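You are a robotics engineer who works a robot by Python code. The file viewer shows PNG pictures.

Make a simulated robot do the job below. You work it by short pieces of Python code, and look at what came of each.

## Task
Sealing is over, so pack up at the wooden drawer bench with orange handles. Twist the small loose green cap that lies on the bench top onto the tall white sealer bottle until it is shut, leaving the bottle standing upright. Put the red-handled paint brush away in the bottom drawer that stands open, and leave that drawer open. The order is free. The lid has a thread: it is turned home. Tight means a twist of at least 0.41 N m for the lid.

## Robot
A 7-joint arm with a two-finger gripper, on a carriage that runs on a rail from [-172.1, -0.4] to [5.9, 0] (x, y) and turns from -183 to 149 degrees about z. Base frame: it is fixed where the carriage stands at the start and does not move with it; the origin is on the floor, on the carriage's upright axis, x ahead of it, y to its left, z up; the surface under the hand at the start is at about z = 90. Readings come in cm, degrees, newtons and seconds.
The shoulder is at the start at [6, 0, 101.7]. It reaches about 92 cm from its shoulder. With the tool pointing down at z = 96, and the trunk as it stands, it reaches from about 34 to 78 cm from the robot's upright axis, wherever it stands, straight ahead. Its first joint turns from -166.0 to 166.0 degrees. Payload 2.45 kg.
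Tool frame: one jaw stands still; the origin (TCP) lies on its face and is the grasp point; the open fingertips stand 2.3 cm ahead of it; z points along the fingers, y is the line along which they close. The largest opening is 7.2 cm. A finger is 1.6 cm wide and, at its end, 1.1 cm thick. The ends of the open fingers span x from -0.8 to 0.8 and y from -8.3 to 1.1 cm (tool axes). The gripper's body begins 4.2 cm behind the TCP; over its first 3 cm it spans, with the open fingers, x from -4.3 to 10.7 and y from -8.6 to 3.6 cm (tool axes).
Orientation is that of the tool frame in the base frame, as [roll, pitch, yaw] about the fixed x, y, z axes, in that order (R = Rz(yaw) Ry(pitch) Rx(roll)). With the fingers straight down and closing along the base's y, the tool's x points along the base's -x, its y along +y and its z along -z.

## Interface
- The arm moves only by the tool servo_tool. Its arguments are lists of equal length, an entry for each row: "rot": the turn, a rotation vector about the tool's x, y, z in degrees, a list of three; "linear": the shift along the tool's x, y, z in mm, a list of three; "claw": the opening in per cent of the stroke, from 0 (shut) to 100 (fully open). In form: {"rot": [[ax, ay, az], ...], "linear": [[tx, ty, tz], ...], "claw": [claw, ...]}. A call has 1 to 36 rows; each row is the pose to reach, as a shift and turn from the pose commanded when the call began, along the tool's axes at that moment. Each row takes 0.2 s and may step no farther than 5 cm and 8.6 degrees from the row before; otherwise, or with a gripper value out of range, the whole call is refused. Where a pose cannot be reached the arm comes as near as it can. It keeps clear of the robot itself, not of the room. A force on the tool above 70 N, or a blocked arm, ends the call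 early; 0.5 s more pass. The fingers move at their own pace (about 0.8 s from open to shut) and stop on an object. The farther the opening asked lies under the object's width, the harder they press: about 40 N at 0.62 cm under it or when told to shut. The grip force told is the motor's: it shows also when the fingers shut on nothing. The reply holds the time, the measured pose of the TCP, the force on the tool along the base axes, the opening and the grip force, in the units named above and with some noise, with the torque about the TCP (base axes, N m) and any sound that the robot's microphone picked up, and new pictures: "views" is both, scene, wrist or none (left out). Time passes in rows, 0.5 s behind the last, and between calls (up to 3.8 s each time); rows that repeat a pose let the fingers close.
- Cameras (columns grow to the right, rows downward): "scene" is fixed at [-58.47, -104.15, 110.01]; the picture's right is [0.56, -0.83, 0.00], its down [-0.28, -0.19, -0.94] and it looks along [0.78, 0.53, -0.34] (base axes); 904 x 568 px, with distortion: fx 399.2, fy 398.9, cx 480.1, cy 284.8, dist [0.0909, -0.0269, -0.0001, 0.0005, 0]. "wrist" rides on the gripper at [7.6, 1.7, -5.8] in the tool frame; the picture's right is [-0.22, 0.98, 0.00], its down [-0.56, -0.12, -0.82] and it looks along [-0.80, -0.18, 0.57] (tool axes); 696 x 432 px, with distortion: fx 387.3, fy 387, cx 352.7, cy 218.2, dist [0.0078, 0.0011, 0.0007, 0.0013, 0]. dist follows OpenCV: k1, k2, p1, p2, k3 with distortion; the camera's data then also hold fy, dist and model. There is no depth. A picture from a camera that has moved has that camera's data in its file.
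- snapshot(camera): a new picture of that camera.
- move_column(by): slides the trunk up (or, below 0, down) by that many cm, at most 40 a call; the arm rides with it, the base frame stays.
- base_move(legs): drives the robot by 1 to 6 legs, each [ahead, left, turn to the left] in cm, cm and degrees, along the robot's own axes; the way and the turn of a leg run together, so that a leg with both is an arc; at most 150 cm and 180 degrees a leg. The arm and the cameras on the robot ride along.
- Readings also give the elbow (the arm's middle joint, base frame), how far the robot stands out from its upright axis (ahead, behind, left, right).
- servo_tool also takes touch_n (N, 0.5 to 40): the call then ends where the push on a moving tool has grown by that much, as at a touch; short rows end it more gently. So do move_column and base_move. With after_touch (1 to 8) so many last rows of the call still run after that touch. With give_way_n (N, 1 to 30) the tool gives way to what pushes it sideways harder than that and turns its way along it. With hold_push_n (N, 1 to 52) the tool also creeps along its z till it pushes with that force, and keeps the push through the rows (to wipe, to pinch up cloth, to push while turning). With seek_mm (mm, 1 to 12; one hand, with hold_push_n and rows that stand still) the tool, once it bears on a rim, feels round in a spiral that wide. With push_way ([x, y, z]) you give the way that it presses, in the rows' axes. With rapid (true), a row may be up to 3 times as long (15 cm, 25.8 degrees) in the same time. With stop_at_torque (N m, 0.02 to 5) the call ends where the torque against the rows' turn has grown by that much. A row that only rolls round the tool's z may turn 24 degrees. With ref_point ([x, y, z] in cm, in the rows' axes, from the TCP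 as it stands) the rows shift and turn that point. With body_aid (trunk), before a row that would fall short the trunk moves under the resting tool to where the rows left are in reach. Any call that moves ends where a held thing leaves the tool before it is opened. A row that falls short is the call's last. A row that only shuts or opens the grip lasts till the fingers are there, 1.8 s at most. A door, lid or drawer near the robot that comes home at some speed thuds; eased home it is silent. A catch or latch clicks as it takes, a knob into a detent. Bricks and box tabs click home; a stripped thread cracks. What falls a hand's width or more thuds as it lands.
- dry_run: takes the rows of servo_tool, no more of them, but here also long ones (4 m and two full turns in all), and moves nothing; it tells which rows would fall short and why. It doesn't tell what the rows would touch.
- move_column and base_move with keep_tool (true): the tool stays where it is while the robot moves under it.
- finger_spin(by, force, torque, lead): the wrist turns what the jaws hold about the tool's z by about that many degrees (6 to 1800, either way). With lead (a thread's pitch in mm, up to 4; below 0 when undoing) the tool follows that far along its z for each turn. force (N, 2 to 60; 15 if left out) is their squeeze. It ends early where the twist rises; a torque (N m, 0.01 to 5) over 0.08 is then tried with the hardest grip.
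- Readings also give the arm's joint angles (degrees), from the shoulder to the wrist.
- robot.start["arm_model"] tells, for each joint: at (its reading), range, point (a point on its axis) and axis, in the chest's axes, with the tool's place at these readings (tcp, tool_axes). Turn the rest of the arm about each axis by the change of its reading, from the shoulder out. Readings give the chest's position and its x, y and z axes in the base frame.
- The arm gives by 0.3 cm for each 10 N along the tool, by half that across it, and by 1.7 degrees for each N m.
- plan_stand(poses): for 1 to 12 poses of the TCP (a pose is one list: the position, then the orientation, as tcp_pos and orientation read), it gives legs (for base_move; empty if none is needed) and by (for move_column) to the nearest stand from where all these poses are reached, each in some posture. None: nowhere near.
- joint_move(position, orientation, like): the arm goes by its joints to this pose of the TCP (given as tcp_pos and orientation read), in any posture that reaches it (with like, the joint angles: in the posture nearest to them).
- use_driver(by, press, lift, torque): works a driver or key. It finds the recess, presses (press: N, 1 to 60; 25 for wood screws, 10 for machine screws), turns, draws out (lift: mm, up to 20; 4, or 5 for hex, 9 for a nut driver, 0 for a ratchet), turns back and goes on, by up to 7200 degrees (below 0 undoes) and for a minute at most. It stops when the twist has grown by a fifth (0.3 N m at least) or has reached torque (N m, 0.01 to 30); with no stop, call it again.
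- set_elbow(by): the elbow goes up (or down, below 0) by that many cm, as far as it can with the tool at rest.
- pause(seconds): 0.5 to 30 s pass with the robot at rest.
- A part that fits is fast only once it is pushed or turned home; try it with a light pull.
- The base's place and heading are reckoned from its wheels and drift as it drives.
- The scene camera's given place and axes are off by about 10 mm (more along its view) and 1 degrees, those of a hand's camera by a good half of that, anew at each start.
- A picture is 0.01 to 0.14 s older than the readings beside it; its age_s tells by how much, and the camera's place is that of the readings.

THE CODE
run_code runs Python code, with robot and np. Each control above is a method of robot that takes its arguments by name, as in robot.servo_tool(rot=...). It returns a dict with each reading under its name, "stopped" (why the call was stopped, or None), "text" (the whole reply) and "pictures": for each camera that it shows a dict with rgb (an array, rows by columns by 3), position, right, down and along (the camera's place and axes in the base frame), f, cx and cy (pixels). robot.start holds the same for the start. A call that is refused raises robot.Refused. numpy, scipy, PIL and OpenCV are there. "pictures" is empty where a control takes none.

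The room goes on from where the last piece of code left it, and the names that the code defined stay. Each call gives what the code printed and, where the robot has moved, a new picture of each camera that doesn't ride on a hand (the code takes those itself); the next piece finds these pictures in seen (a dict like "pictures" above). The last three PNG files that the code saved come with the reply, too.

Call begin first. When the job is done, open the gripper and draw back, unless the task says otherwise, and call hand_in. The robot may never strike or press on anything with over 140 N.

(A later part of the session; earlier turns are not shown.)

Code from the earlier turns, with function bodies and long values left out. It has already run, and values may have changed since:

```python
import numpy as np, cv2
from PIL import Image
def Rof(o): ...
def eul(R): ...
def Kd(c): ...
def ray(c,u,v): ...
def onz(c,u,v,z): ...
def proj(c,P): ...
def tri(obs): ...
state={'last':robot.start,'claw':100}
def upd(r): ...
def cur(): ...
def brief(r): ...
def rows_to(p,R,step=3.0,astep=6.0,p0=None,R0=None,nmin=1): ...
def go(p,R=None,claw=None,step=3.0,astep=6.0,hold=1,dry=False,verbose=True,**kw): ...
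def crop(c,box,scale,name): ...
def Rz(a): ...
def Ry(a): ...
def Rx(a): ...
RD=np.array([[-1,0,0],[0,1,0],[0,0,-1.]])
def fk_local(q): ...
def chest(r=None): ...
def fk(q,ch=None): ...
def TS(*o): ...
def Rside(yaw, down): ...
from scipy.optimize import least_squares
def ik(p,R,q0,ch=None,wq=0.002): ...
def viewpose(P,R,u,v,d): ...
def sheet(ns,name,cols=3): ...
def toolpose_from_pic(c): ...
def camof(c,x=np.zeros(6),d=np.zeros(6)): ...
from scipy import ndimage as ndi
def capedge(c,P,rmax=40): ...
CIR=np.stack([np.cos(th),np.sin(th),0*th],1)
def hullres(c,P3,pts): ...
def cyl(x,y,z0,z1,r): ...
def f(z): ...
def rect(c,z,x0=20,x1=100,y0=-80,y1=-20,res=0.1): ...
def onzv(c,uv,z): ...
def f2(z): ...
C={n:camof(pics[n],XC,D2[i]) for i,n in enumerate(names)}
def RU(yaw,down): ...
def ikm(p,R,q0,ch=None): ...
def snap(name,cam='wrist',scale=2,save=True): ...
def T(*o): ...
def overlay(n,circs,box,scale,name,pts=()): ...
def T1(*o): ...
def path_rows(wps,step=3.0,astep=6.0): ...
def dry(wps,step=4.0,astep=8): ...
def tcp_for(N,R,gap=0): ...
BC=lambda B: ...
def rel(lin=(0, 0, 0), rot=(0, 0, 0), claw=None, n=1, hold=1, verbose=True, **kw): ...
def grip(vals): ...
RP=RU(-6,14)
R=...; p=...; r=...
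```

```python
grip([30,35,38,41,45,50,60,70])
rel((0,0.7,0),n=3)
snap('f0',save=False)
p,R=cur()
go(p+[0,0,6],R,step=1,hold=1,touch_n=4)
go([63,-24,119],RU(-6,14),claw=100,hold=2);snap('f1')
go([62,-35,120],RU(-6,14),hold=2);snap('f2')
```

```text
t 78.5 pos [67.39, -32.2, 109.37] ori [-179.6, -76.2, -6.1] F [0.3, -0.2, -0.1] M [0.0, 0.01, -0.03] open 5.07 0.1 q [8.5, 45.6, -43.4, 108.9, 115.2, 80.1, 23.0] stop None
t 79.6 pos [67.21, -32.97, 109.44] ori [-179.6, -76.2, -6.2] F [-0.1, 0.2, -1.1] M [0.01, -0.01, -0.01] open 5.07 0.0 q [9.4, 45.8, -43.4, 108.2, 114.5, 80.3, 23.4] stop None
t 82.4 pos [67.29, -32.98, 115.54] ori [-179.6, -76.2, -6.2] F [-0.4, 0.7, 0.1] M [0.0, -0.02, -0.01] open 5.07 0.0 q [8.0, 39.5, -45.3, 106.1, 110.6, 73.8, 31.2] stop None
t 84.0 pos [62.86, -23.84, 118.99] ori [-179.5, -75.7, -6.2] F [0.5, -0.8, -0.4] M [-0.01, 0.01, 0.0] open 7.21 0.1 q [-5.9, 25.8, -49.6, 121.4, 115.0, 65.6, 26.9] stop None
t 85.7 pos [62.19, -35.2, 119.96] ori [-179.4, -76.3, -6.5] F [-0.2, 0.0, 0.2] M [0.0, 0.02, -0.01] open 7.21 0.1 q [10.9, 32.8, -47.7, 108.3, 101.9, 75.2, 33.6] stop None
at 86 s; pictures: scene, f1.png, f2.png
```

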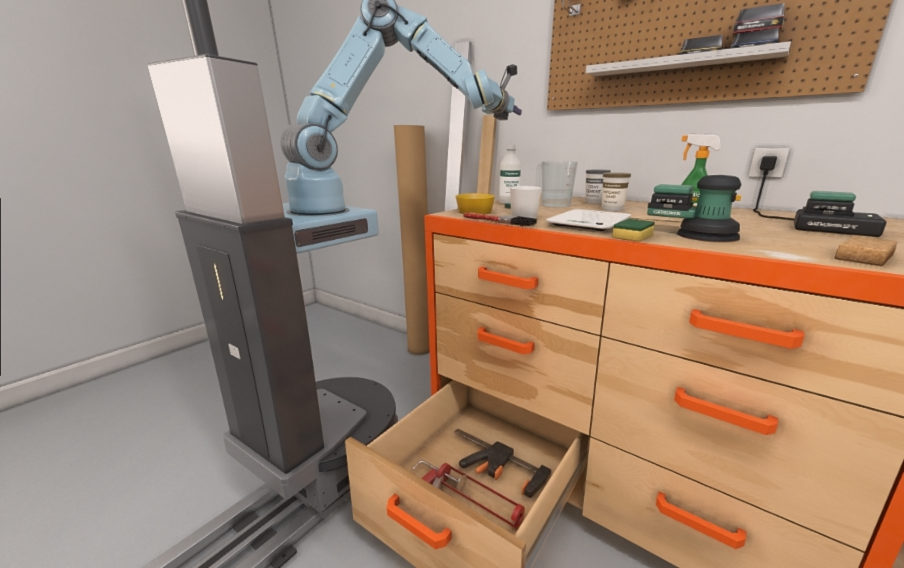

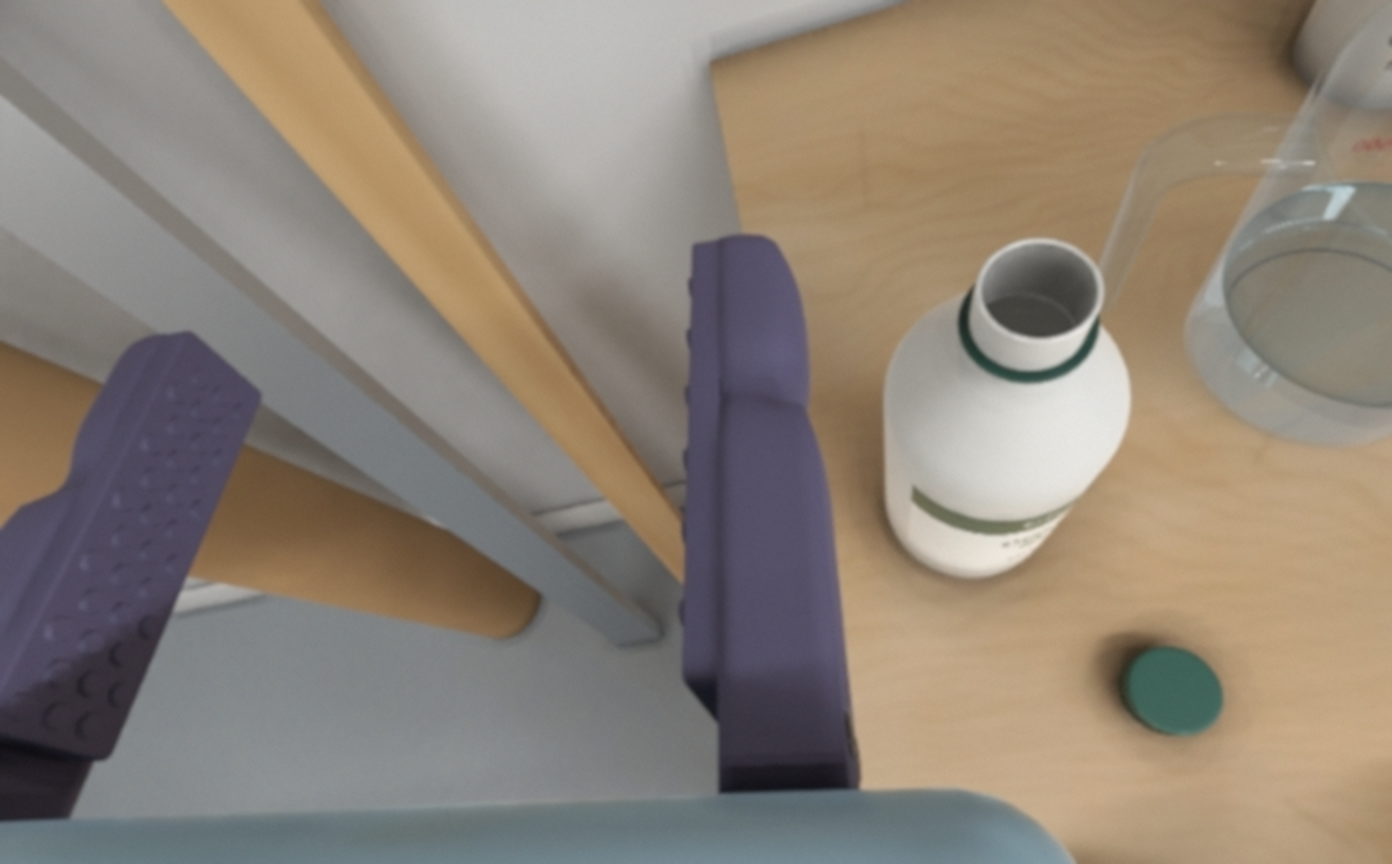

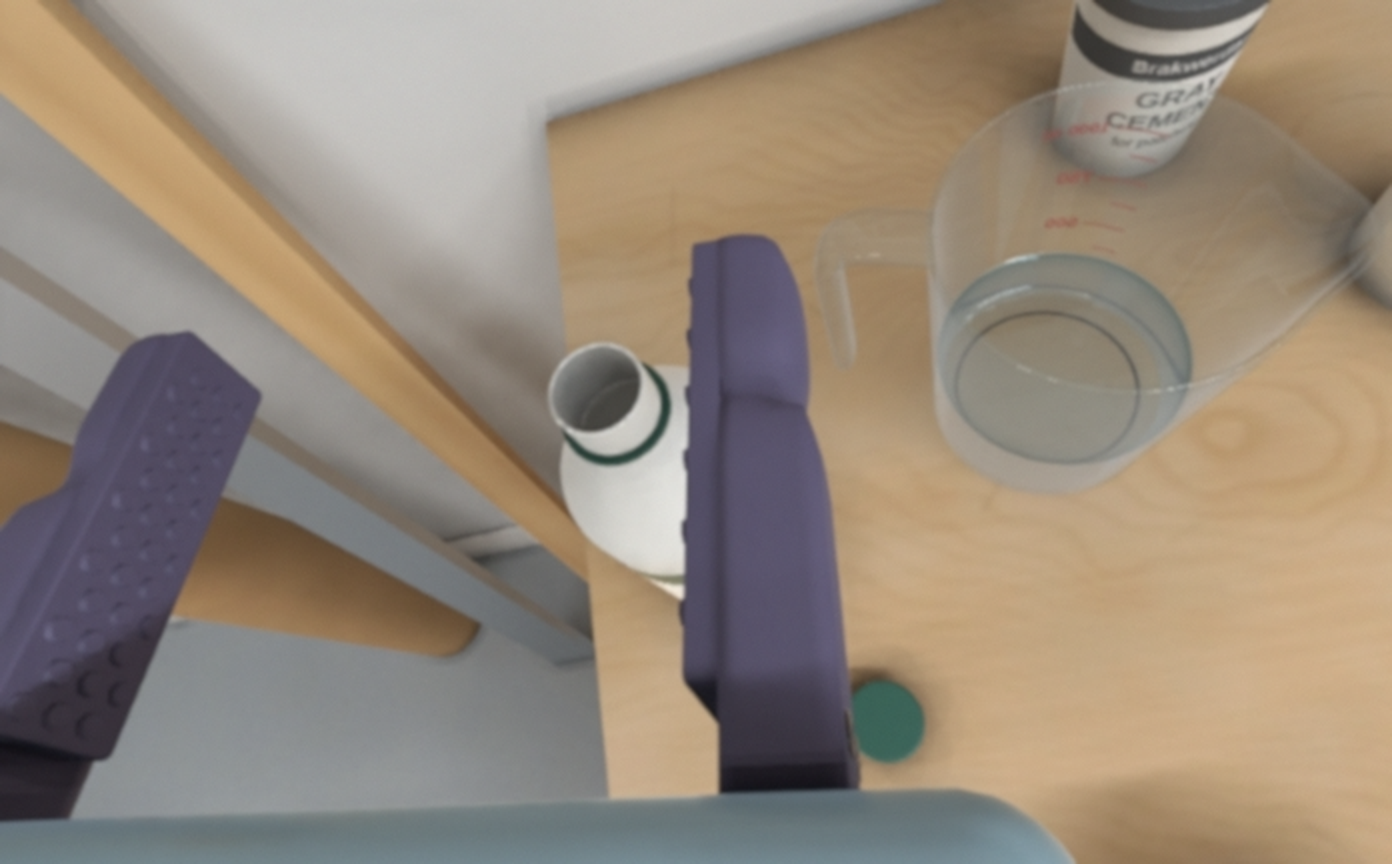

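```python
print(T(('f1',1041,289),('f2',596,388)))
B=T(('f1',1041,289),('f2',596,388))[0]
go([62,-32,121],RU(0,90))
def RDy(y): return Rz(y)@RD
gn=[]
for i,yaw in enumerate((-175,-90,0,90)):
    R=RDy(yaw)
    p=B-R@np.array([-3.0,-3.0,6.0])
    r=go(p,R,hold=2,astep=7);snap('g%d'%i,save=False);gn.append('g%d'%i)
Image.fromarray(np.vstack([np.hstack([overlay(n,BC(B),(130,40,380,250),3,None) for n in ns]) for ns in (gn[:2],gn[2:])])).save('o4.png')
```

```text
(array([ 68.2 , -30.78, 109.9 ]), [0.06, 0.06])
t 88.8 pos [61.99, -32.0, 121.14] ori [180.0, 0.1, -0.4] F [0.6, -0.2, 0.0] M [-0.02, 0.01, -0.01] open 7.21 0.1 q [6.6, 45.6, -58.8, 61.0, 1.7, 110.8, 89.4] stop None
t 90.3 pos [71.34, -33.34, 115.79] ori [179.9, 0.0, 5.2] F [0.1, 0.7, -0.4] M [0.02, -0.03, -0.02] open 7.21 0.0 q [19.3, 62.2, -52.2, 26.4, 1.5, 124.7, 91.0] stop None
t 93.3 pos [71.3, -27.71, 115.91] ori [179.8, 0.1, 90.5] F [0.2, -0.4, -1.0] M [0.02, -0.06, 0.01] open 7.21 0.0 q [13.4, 51.5, -33.3, 45.4, -8.6, 107.0, 19.2] stop None
t 96.4 pos [65.08, -27.87, 115.84] ori [-180.0, -0.2, 179.9] F [-0.7, 0.5, 0.0] M [-0.03, -0.01, 0.02] open 7.21 0.0 q [20.3, 38.4, -13.6, 66.3, -18.6, 91.1, -59.8] stop None
t 99.5 pos [65.24, -33.88, 115.94] ori [-179.9, -0.1, -90.2] F [0.3, 0.1, -0.3] M [0.02, 0.0, -0.01] open 7.21 0.0 q [35.2, 43.5, 6.7, 55.7, -34.2, 97.1, -148.8] stop None
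at 100 s; pictures: scene, o4.png
```

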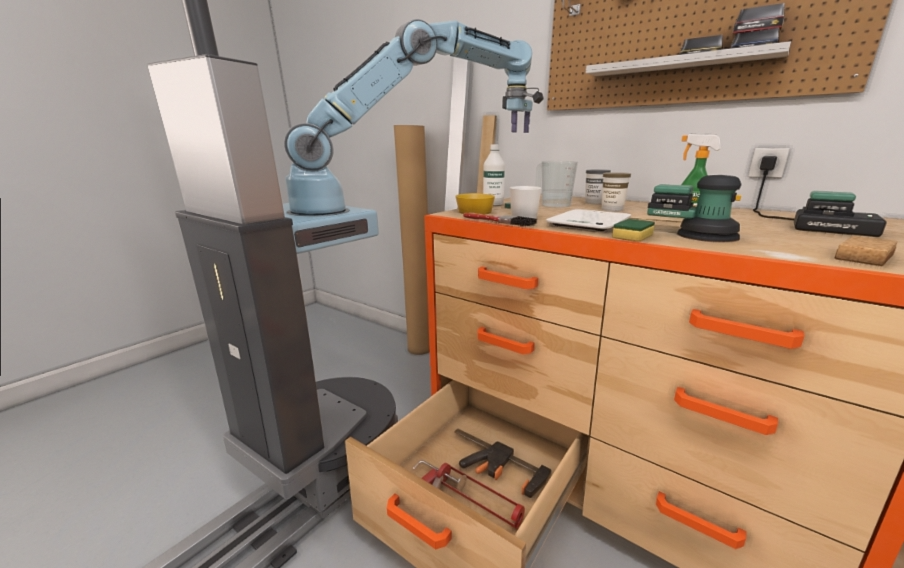

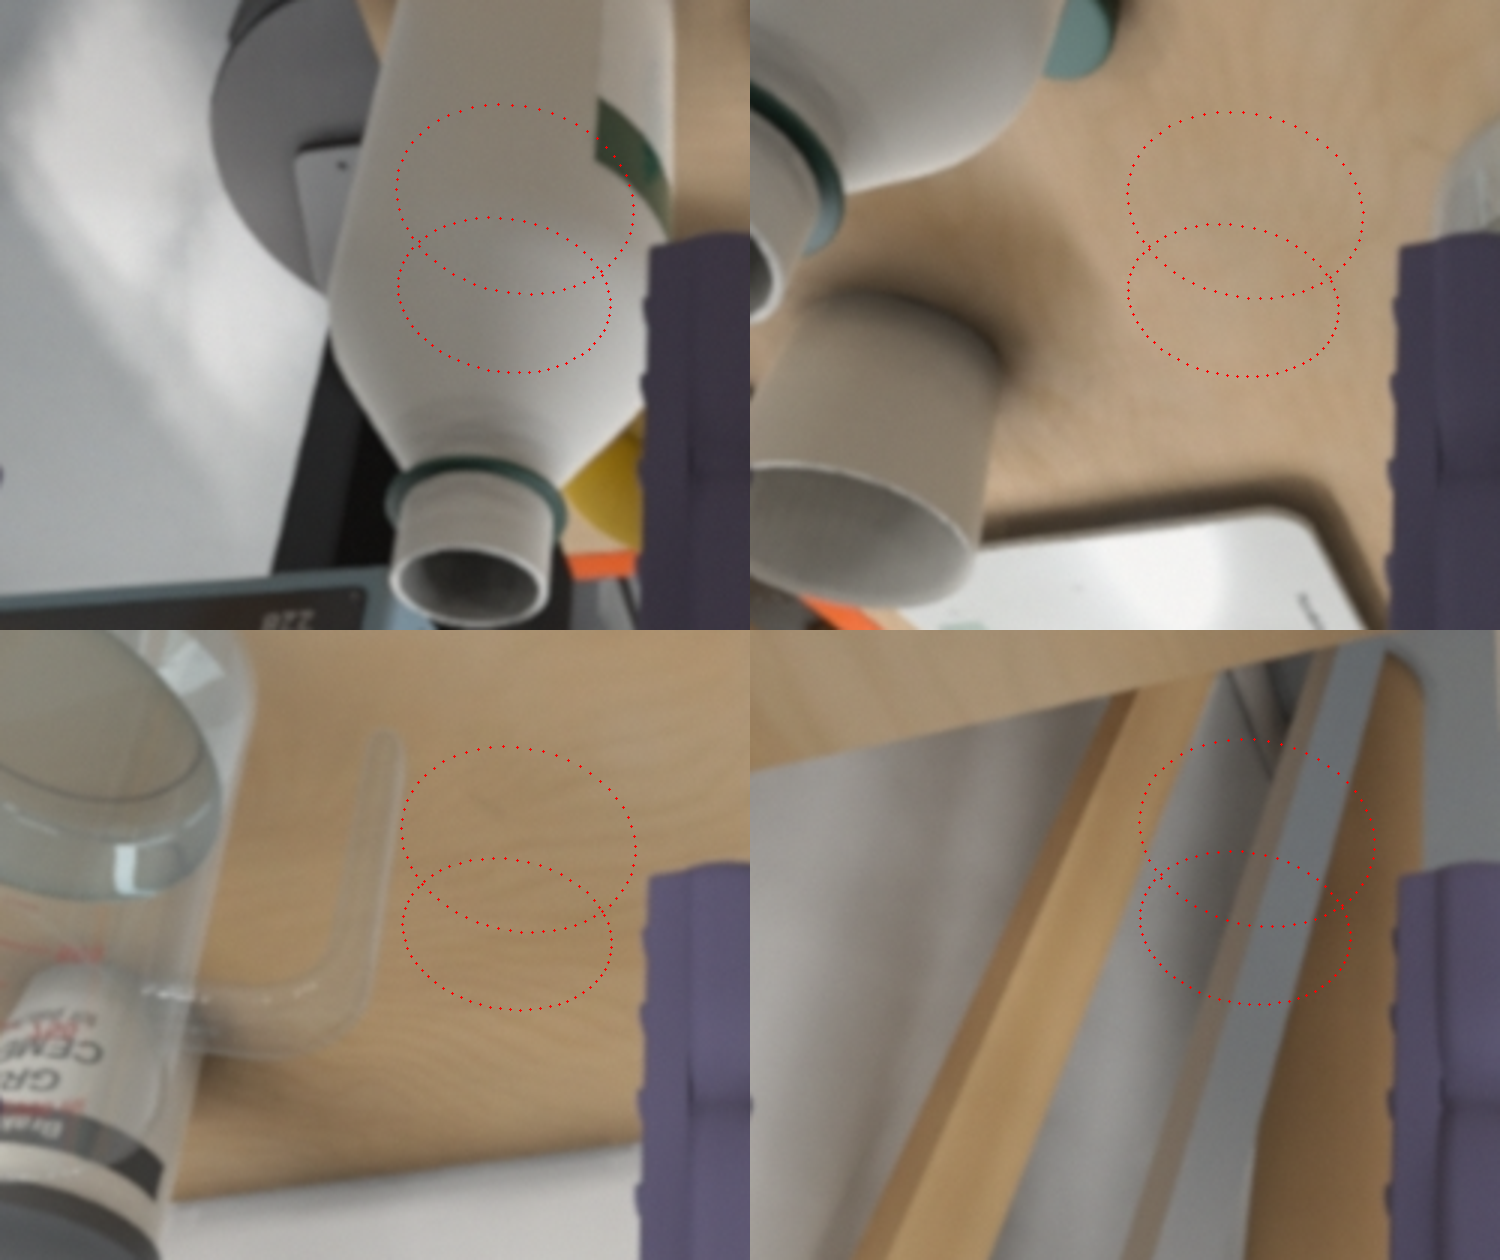

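```python
Image.fromarray(np.vstack([np.hstack([overlay(n,[(58.95,-36.35,91.7,1.6)],(0,0,696,432),1,None) for n in ns]) for ns in (gn[:2],gn[2:])])).save('o5.png')
sc=snap('s2','scene',save=False);crop(sc,(440,120,640,240),6,'s2')
print(onz(C['g0'],130+468/3,40+585/3,109.85))
print(state['last']['text'])
```

```text
[ 61.3  -28.36 109.85]
time: 99.5
tcp_pos: [65.24, -33.88, 115.94]
orientation: [-179.9, -0.1, -90.2]
ft_force: [0.3, 0.1, -0.3]
mean force: [0.17, 0.36, 0.56]
moment: [0.02, 0.0, -0.01]
opening: 7.21
grip_force: 0.0
joint angles: [35.2, 43.5, 6.7, 55.7, -34.2, 97.1, -148.8]
elbow: [37.14, -17.4, 135.37]
joints allow a turn about the tool's z of: [360.0, -30.0]
trunk travel left (down, up): [-57.0, 2.0]
robot x, y, heading: [5.54, 0.07, 0.1]
stands out: [68.2, 198.8, 21.8, 44.5]
chest position: [5.69, 0.02, 108.57]
chest axes: [[1.0, 0.0, 0.0], [0.0, 1.0, 0.0], [0.0, 0.0, 1.0]]
at 100 s; pictures: o5.png, s2.png
```

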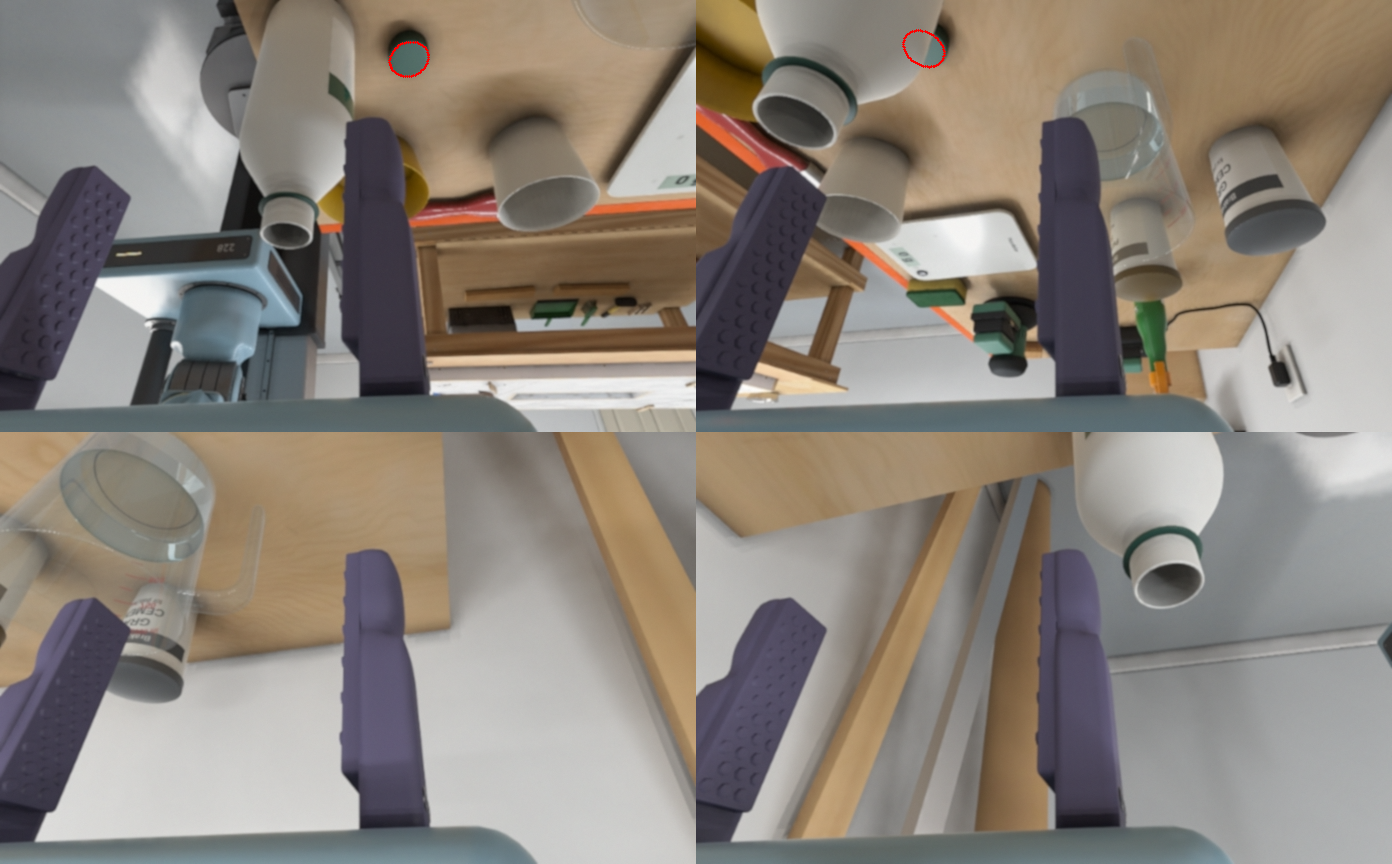

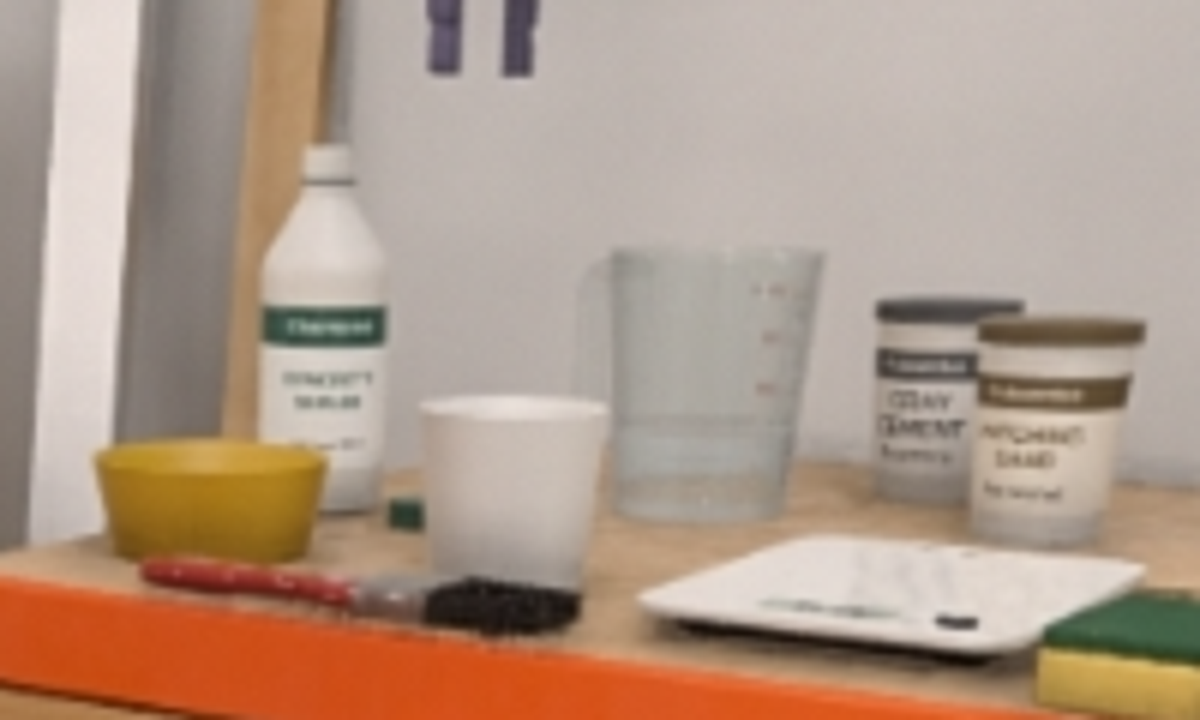

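```python
def rimfit(ns,B0,r0=1.33,fixz=None,span=7,verbose=True):
    # ridge of the bright rim: take the steepest dark-to-bright step (inner edge) along radial lines
    B0=np.array(B0,float);r_=r0
    for it in range(3):
        E={}
        for n in ns:
            c=C[n];g=c['rgb'].astype(float).mean(2);uv=proj(c,CIR[::3]*r_+B0);ce=uv.mean(0);pts=[]
            pur=(c['rgb'][...,2].astype(int)-c['rgb'][...,1])>10
            for k,q in enumerate(uv):
                t=uv[(k+1)%len(uv)]-uv[k-1];nn=np.array([t[1],-t[0]]);nn/=np.linalg.norm(nn)
                if nn@(q-ce)<0: nn=-nn
                sp=span if it==0 else 3
                ss=np.arange(-sp,sp+.01,0.25);xy=q+ss[:,None]*nn
                if xy.min()<4 or xy[:,0].max()>690 or xy[:,1].max()>426: continue
                if pur[np.round(xy[:,1]).astype(int),np.round(xy[:,0]).astype(int)].any(): continue
                pr=lambda d:ndi.map_coordinates(g,[xy[:,1]+d*nn[1],xy[:,0]+d*nn[0]],order=1)
                sc_=np.minimum(pr(0)-pr(-3),(pr(0)-pr(3))*2+15)
                j=np.argmax(sc_)
                if sc_[j]>10 and 0<j<len(ss)-1: pts.append(xy[j])
            E[n]=np.array(pts)
        def f(z):
            return np.concatenate([hullres(C[n],CIR*z[3]+[z[0],z[1],z[2] if fixz is None else fixz],E[n]) for n in ns if len(E[n])]+[[(z[3]-r0)*30,(z[2]-B0[2])*.01]])
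        s_=least_squares(f,np.r_[B0,r_],loss='soft_l1',f_scale=0.7);B0=s_.x[:3].copy();r_=s_.x[3]
        if fixz is not None: B0[2]=fixz
    if verbose: print(ns,B0,round(r_,2),'rms',round(np.std(s_.fun),2),[len(E[n]) for n in ns])
    return B0
B=rimfit(['g0','g1','g3'],[61.3,-28.36,109.85])
for n in ['g0','g1','g3']: rimfit([n],B,fixz=B[2])
Image.fromarray(np.hstack([overlay('g0',BC(B),(230,160,350,280),4,None),overlay('g1',BC(B),(45,40,175,160),4,None),overlay('g3',BC(B),(410,70,530,190),4,None)])).save('o6.png')
```

```text
['g0', 'g1', 'g3'] [ 61.35 -28.42 109.81] 1.34 rms 0.96 [40, 40, 40]
['g0'] [ 61.26 -28.35 109.81] 1.34 rms 0.39 [39]
['g1'] [ 61.42 -28.41 109.81] 1.34 rms 0.48 [40]
['g3'] [ 61.31 -28.41 109.81] 1.34 rms 0.35 [40]
at 100 s; pictures: o6.png
```

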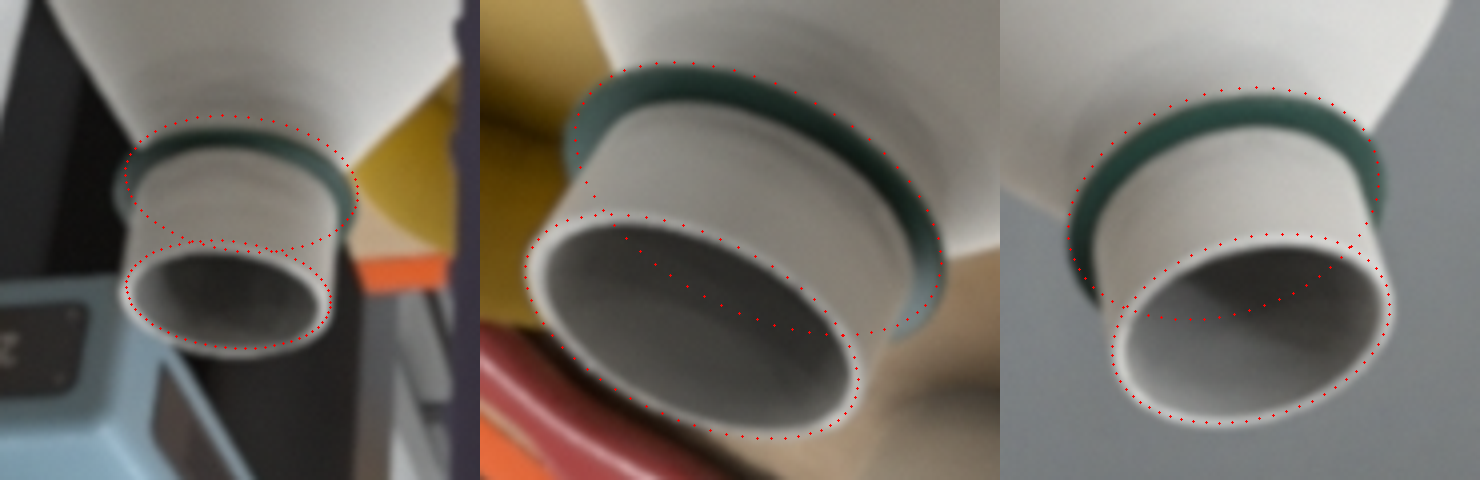

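```python
def intool(n,P): c=C[n];return c['Rt'].T@(np.array(P)-c['pt'])
for n in ('e5','e6'):
    c=C[n];b=rimfit([n],c['pt']+c['Rt']@[0.35,-1.38,0.55]);print(intool(n,b))
R1=RDy(40)
go(B-R1@np.array([0,-1.9,4.0]),R1,claw=80,hold=2);snap('h0')
b=rimfit(['h0'],B,fixz=109.81);print(intool('h0',b))
```

```text
['e5'] [ 89.94 -41.9  112.22] 1.33 rms 0.53 [33]
[ 0.4  -1.35  0.64]
['e6'] [ 68.35 -30.62 112.27] 1.33 rms 0.47 [35]
[ 0.39 -1.35  0.63]
t 101.9 pos [60.14, -26.83, 113.85] ori [179.9, -0.3, -140.0] F [0.1, -0.4, 0.3] M [0.02, -0.01, -0.04] open 5.78 0.1 q [27.2, 31.0, -2.8, 82.5, -20.9, 78.8, -92.4] stop None
['h0'] [ 61.4  -28.39 109.81] 1.35 rms 0.35 [40]
[ 0.04 -2.06  4.06]
at 102 s; pictures: scene, h0.png
```

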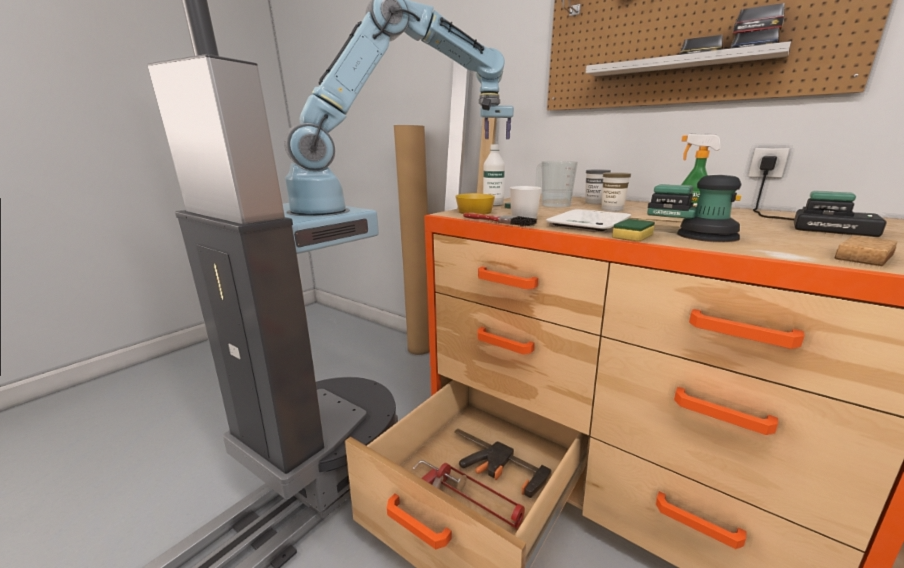

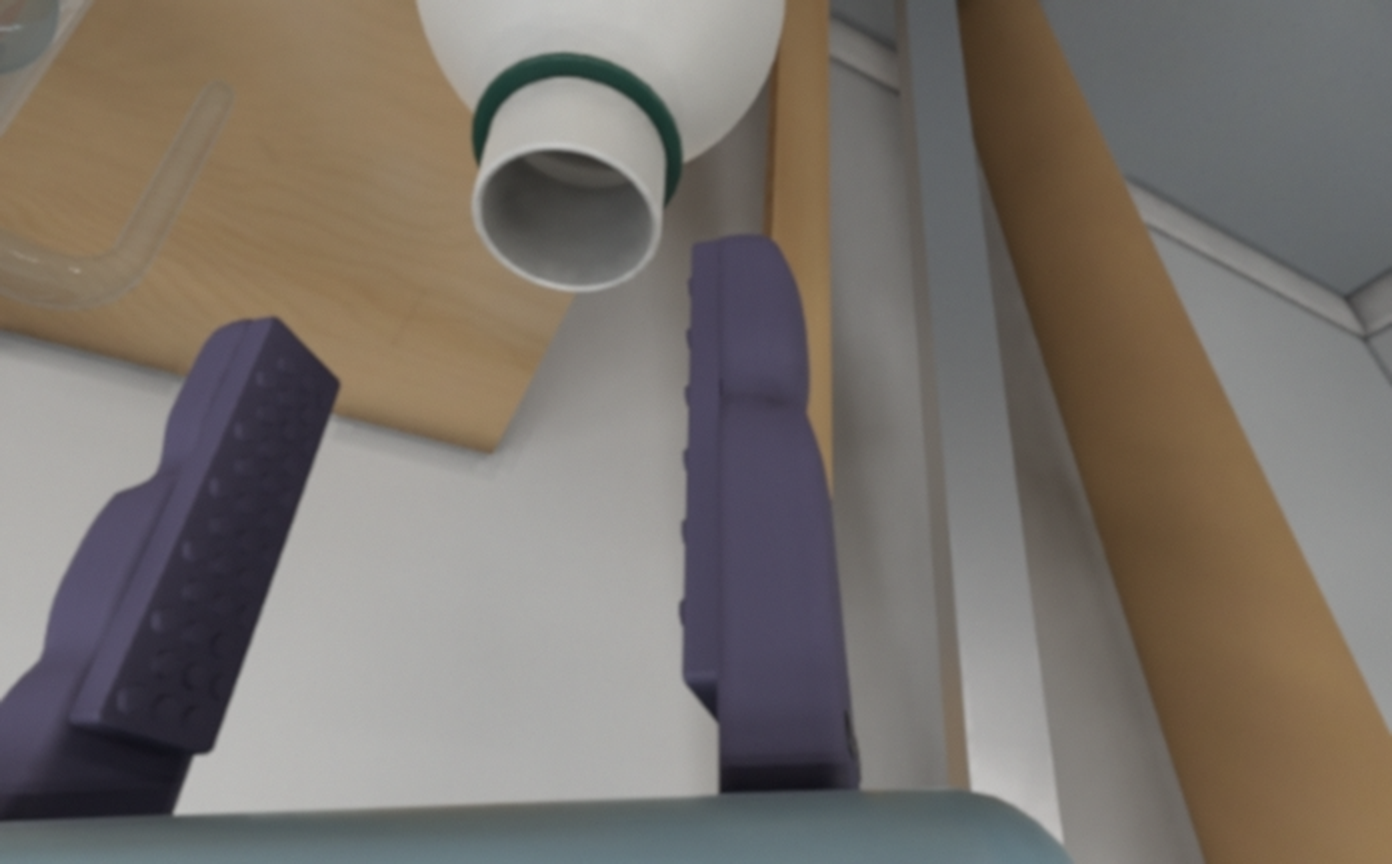

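```python
r=rel((0,0,3.06),n=6,touch_n=4)
snap('h1',save=False);c=C['h1'];b=rimfit(['h1'],B,fixz=109.81);bt=intool('h1',b);print(bt)
assert abs(bt[0])<0.4 and -2.5<bt[1]<-1.5
rel((bt[0],bt[1]+1.42,0),n=3,claw=50)
grip([45,42,40,38,35,30,20,0,0,0])
snap('h2',save=False);b=rimfit(['h2'],B,fixz=109.81);print(intool('h2',b))
PG2,_=cur()
rel((0,0,-1.5),n=5,hold=2)
r=upd(robot.pause(seconds=1));brief(r)
snap('h3')
```

```text
t 103.6 pos [60.07, -26.91, 110.88] ori [179.8, -0.3, -140.0] F [-0.4, 0.2, -0.5] M [-0.01, 0.0, 0.01] open 5.78 0.1 q [26.2, 32.6, -4.2, 85.7, -17.8, 73.0, -91.3] stop None
['h1'] [ 61.46 -28.38 109.81] 1.37 rms 0.58 [40]
[-0.09 -2.16  1.02]
t 104.6 pos [60.65, -27.36, 110.75] ori [179.8, -0.3, -140.0] F [0.1, -0.3, 0.5] M [-0.01, 0.02, 0.01] open 3.61 0.0 q [26.5, 33.6, -4.2, 83.8, -18.2, 74.2, -91.9] stop None
t 107.0 pos [60.63, -27.33, 110.73] ori [179.8, -0.3, -140.0] F [-0.2, -0.3, -0.5] M [-0.02, -0.02, 0.03] open 2.75 39.0 q [26.5, 33.6, -4.2, 83.9, -18.2, 74.1, -91.9] stop None
['h2'] [ 61.42 -28.3  109.81] 1.38 rms 1.09 [28]
[ 0.07 -1.37  0.93]
t 108.5 pos [60.69, -27.38, 112.2] ori [179.7, -0.2, -139.9] F [-0.2, 0.0, -3.4] M [0.0, 0.07, -0.02] open 2.75 39.2 q [26.5, 32.9, -4.2, 82.3, -19.2, 77.0, -92.8] stop None
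t 109.5 pos [60.69, -27.38, 112.19] ori [179.7, -0.1, -140.0] F [0.9, 0.1, -4.7] M [0.05, 0.0, 0.01] open 2.75 38.9 q [26.5, 32.9, -4.2, 82.3, -19.2, 77.0, -92.8] stop None
at 110 s; pictures: scene, h3.png
```

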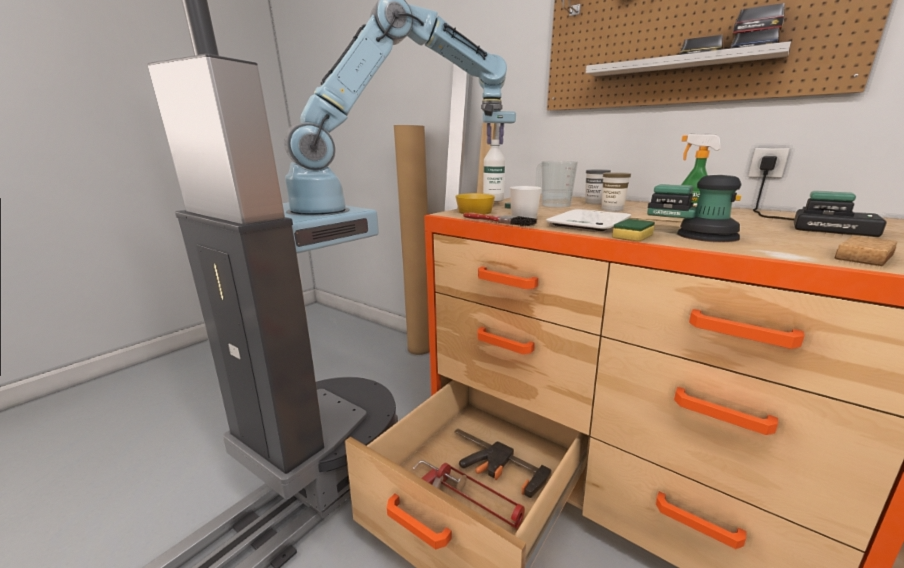

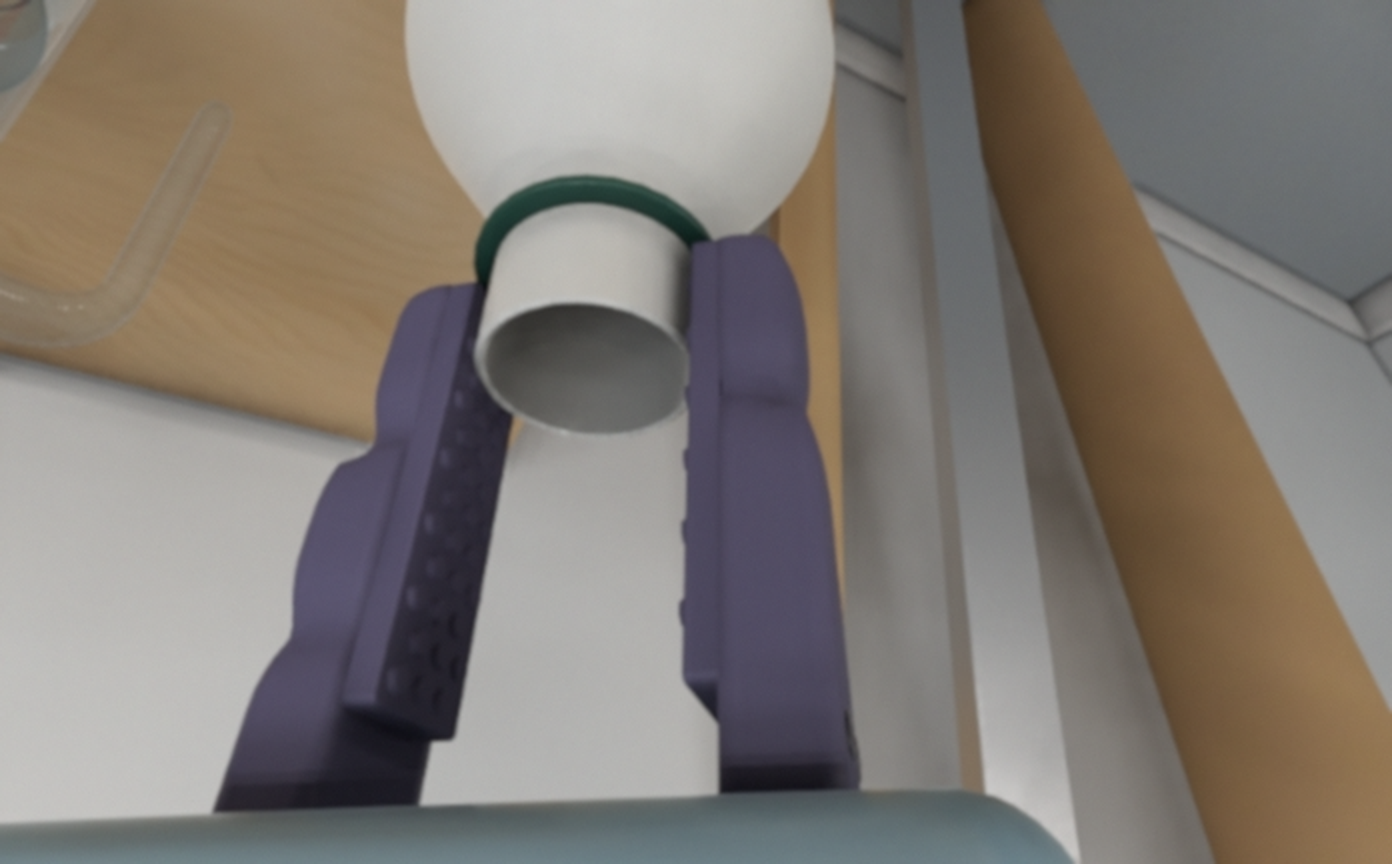

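```python
tgt=np.array([68.3,-31.0,109.81])-R1@np.array([0.05,-1.37,0.93])
r=go(tgt+[0,0,1.5],R1,step=0.6,touch_n=4)
assert not r['stopped']
r=go(tgt+[0,0,0.3],R1,step=0.3)
for i in range(8):
    rel((0,0,0.1),hold=1,verbose=False)
    r=upd(robot.pause(seconds=1));brief(r)
    if r['ft_force'][2]>-0.8: break
assert r['ft_force'][2]>-0.8
grip([30,35,38,41,45,50,60,70])
rel((0,0.6,0),n=3)
snap('h4',save=False)
rel((0,0,-3.2),n=4,hold=2)
snap('h5');B=rimfit(['h5'],[68.3,-31,109.81],fixz=109.81)
```

```text
t 112.9 pos [67.31, -30.03, 112.3] ori [-179.8, 0.3, -139.9] F [0.1, -0.3, -3.9] M [0.04, 0.05, -0.03] open 2.75 39.5 q [26.4, 43.9, -4.0, 61.4, -23.0, 88.9, -96.2] stop None
t 114.5 pos [67.45, -29.77, 111.11] ori [179.9, -0.1, -140.0] F [-0.4, -0.1, -3.9] M [0.03, 0.07, -0.01] open 2.75 39.3 q [26.1, 44.7, -4.0, 62.2, -22.7, 87.2, -95.3] stop None
t 116.1 pos [67.58, -29.64, 111.01] ori [179.9, -0.3, -140.0] F [-0.3, 0.3, -3.0] M [0.03, 0.03, 0.02] open 2.75 39.1 q [26.1, 44.7, -4.0, 62.2, -22.7, 87.1, -95.2] stop None
t 117.6 pos [67.58, -29.64, 111.01] ori [179.9, -0.3, -140.0] F [0.2, 0.3, -3.5] M [0.03, 0.03, 0.03] open 2.75 38.6 q [26.1, 44.7, -4.0, 62.2, -22.7, 87.1, -95.2] stop None
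t 119.1 pos [67.63, -29.87, 110.78] ori [179.9, -0.3, -140.0] F [-0.1, 0.6, -3.1] M [0.03, 0.03, -0.02] open 2.75 39.4 q [26.1, 44.8, -4.0, 62.3, -22.6, 86.9, -95.1] stop None
t 120.6 pos [67.54, -29.87, 110.89] ori [-180.0, -0.3, -140.0] F [0.0, 0.5, -2.1] M [0.03, -0.02, 0.0] open 2.75 38.9 q [26.1, 44.8, -4.0, 62.4, -22.5, 86.7, -95.0] stop None
t 122.1 pos [67.58, -29.82, 110.79] ori [-179.8, -0.1, -140.0] F [1.1, -0.5, -0.1] M [-0.06, -0.06, 0.01] open 2.75 38.9 q [26.0, 44.6, -4.0, 62.8, -22.4, 86.2, -94.8] stop None
t 124.7 pos [67.46, -29.75, 110.53] ori [179.8, -0.2, -140.4] F [0.5, -0.1, -0.1] M [0.02, 0.01, 0.01] open 5.0 0.1 q [26.0, 44.9, -4.0, 62.5, -22.4, 86.7, -94.7] stop None
t 125.6 pos [67.09, -29.32, 110.62] ori [179.8, -0.2, -140.4] F [-0.8, 0.3, -0.4] M [0.03, 0.03, -0.02] open 5.0 0.0 q [25.8, 43.9, -4.0, 64.5, -22.0, 85.4, -94.0] stop None
t 126.9 pos [67.21, -29.24, 113.79] ori [179.8, -0.2, -140.4] F [0.1, -0.6, -0.2] M [-0.01, -0.01, -0.01] open 5.0 0.1 q [25.8, 43.0, -4.2, 60.7, -24.3, 91.5, -96.4] stop None
['h5'] [ 68.36 -30.91 109.81] 1.35 rms 0.44 [40]
at 127 s; pictures: scene, h5.png
```

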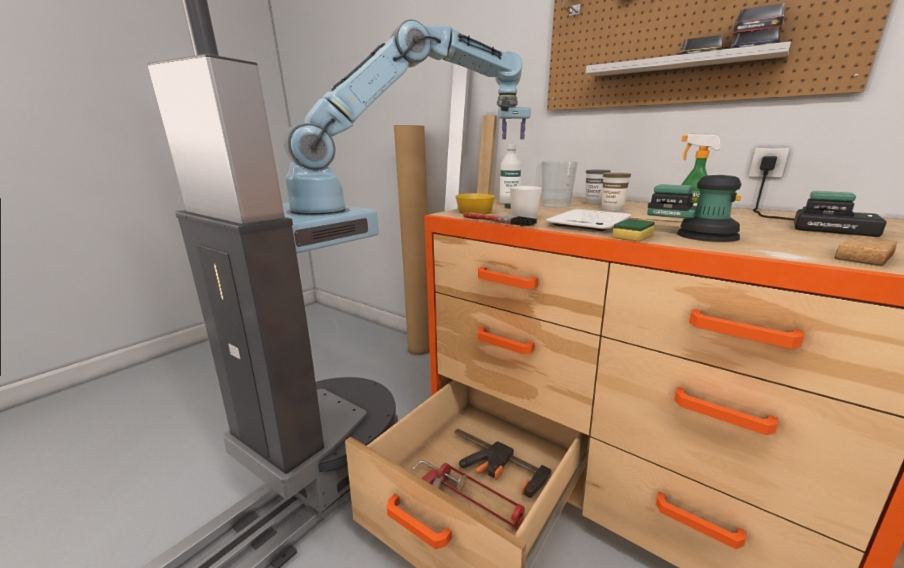

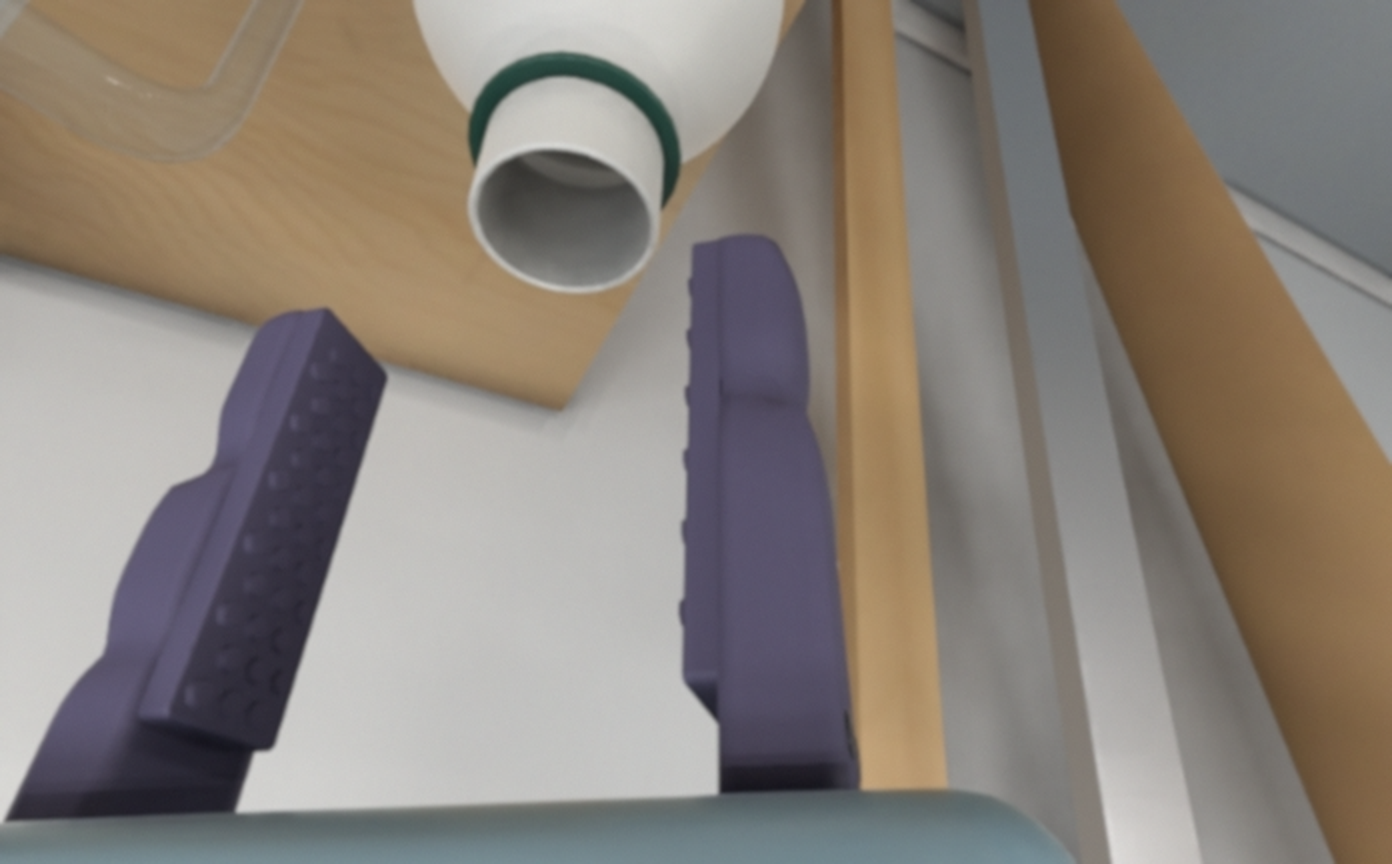

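```python
go([58,-35,116],RDy(-60),claw=65,hold=2)
sc=snap('s3','scene',save=False)
p,R=cur()
im=np.array(Image.fromarray(sc['rgb'][40:160,450:560]).resize((110*8,120*8),Image.BICUBIC))
off=np.zeros(2)
for z in (2.3,0,-4.2,-7.2,-11,-15,-18):
  for x in (-6,-4.3,0,10.7):
    u,v=proj(sc,p+R@[x,0,z])[0];cv2.circle(im,(int((u-450+.5)*8),int((v-40+.5)*8)),3,(255,0,0),-1)
Image.fromarray(im).save('hand.png')
```

```text
t 131.0 pos [57.96, -35.09, 115.99] ori [180.0, 0.2, 120.2] F [-0.2, 0.0, 0.3] M [0.0, 0.0, 0.04] open 4.7 0.0 q [21.0, 36.5, -28.6, 73.2, -8.7, 88.4, -15.5] stop None
at 131 s; pictures: scene, hand.png
```

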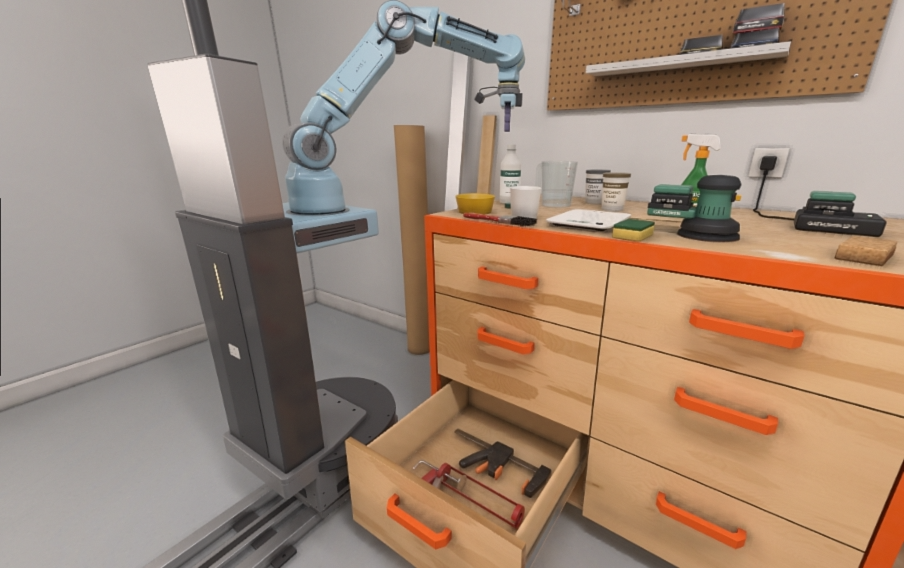

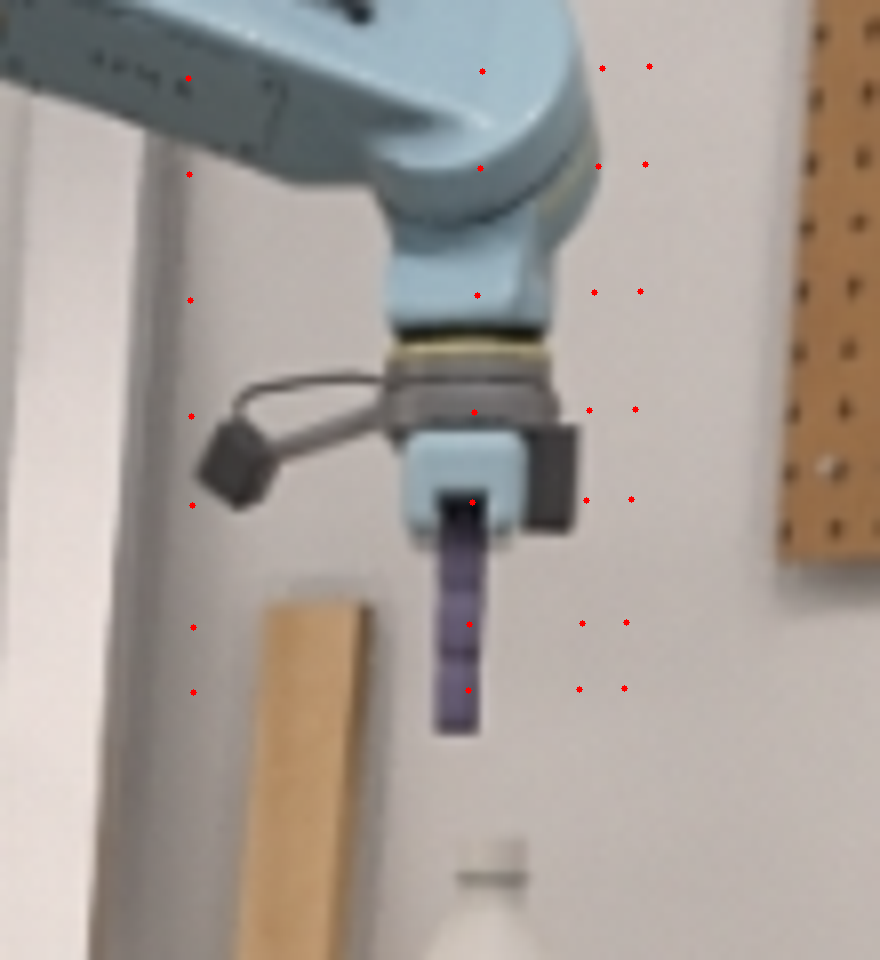

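```python
R2=RDy(28);CAP=np.array([58.95,-36.35,91.72])
go(np.r_[CAP[:2],114]-R2@np.array([0,-2.2,0]),R2,hold=1)
snap('i0',save=False);rimfit(['i0'],B,fixz=109.81)
sc=snap('s4','scene',save=False);crop(sc,(440,80,640,240),5,'s4')
Image.fromarray(overlay('i0',BC(B)+[(58.95,-36.35,91.72,1.59)],(0,0,696,432),2,None)).save('i0.png')
```

```text
t 134.3 pos [58.0, -34.29, 114.05] ori [179.9, -0.1, -152.2] F [0.6, -0.7, 0.2] M [0.03, -0.03, 0.01] open 4.7 0.1 q [32.4, 34.5, -7.2, 76.2, -19.5, 82.6, -91.3] stop None
['i0'] [ 68.41 -30.97 109.81] 1.33 rms 0.86 [8]
at 134 s; pictures: scene, s4.png, i0.png
```

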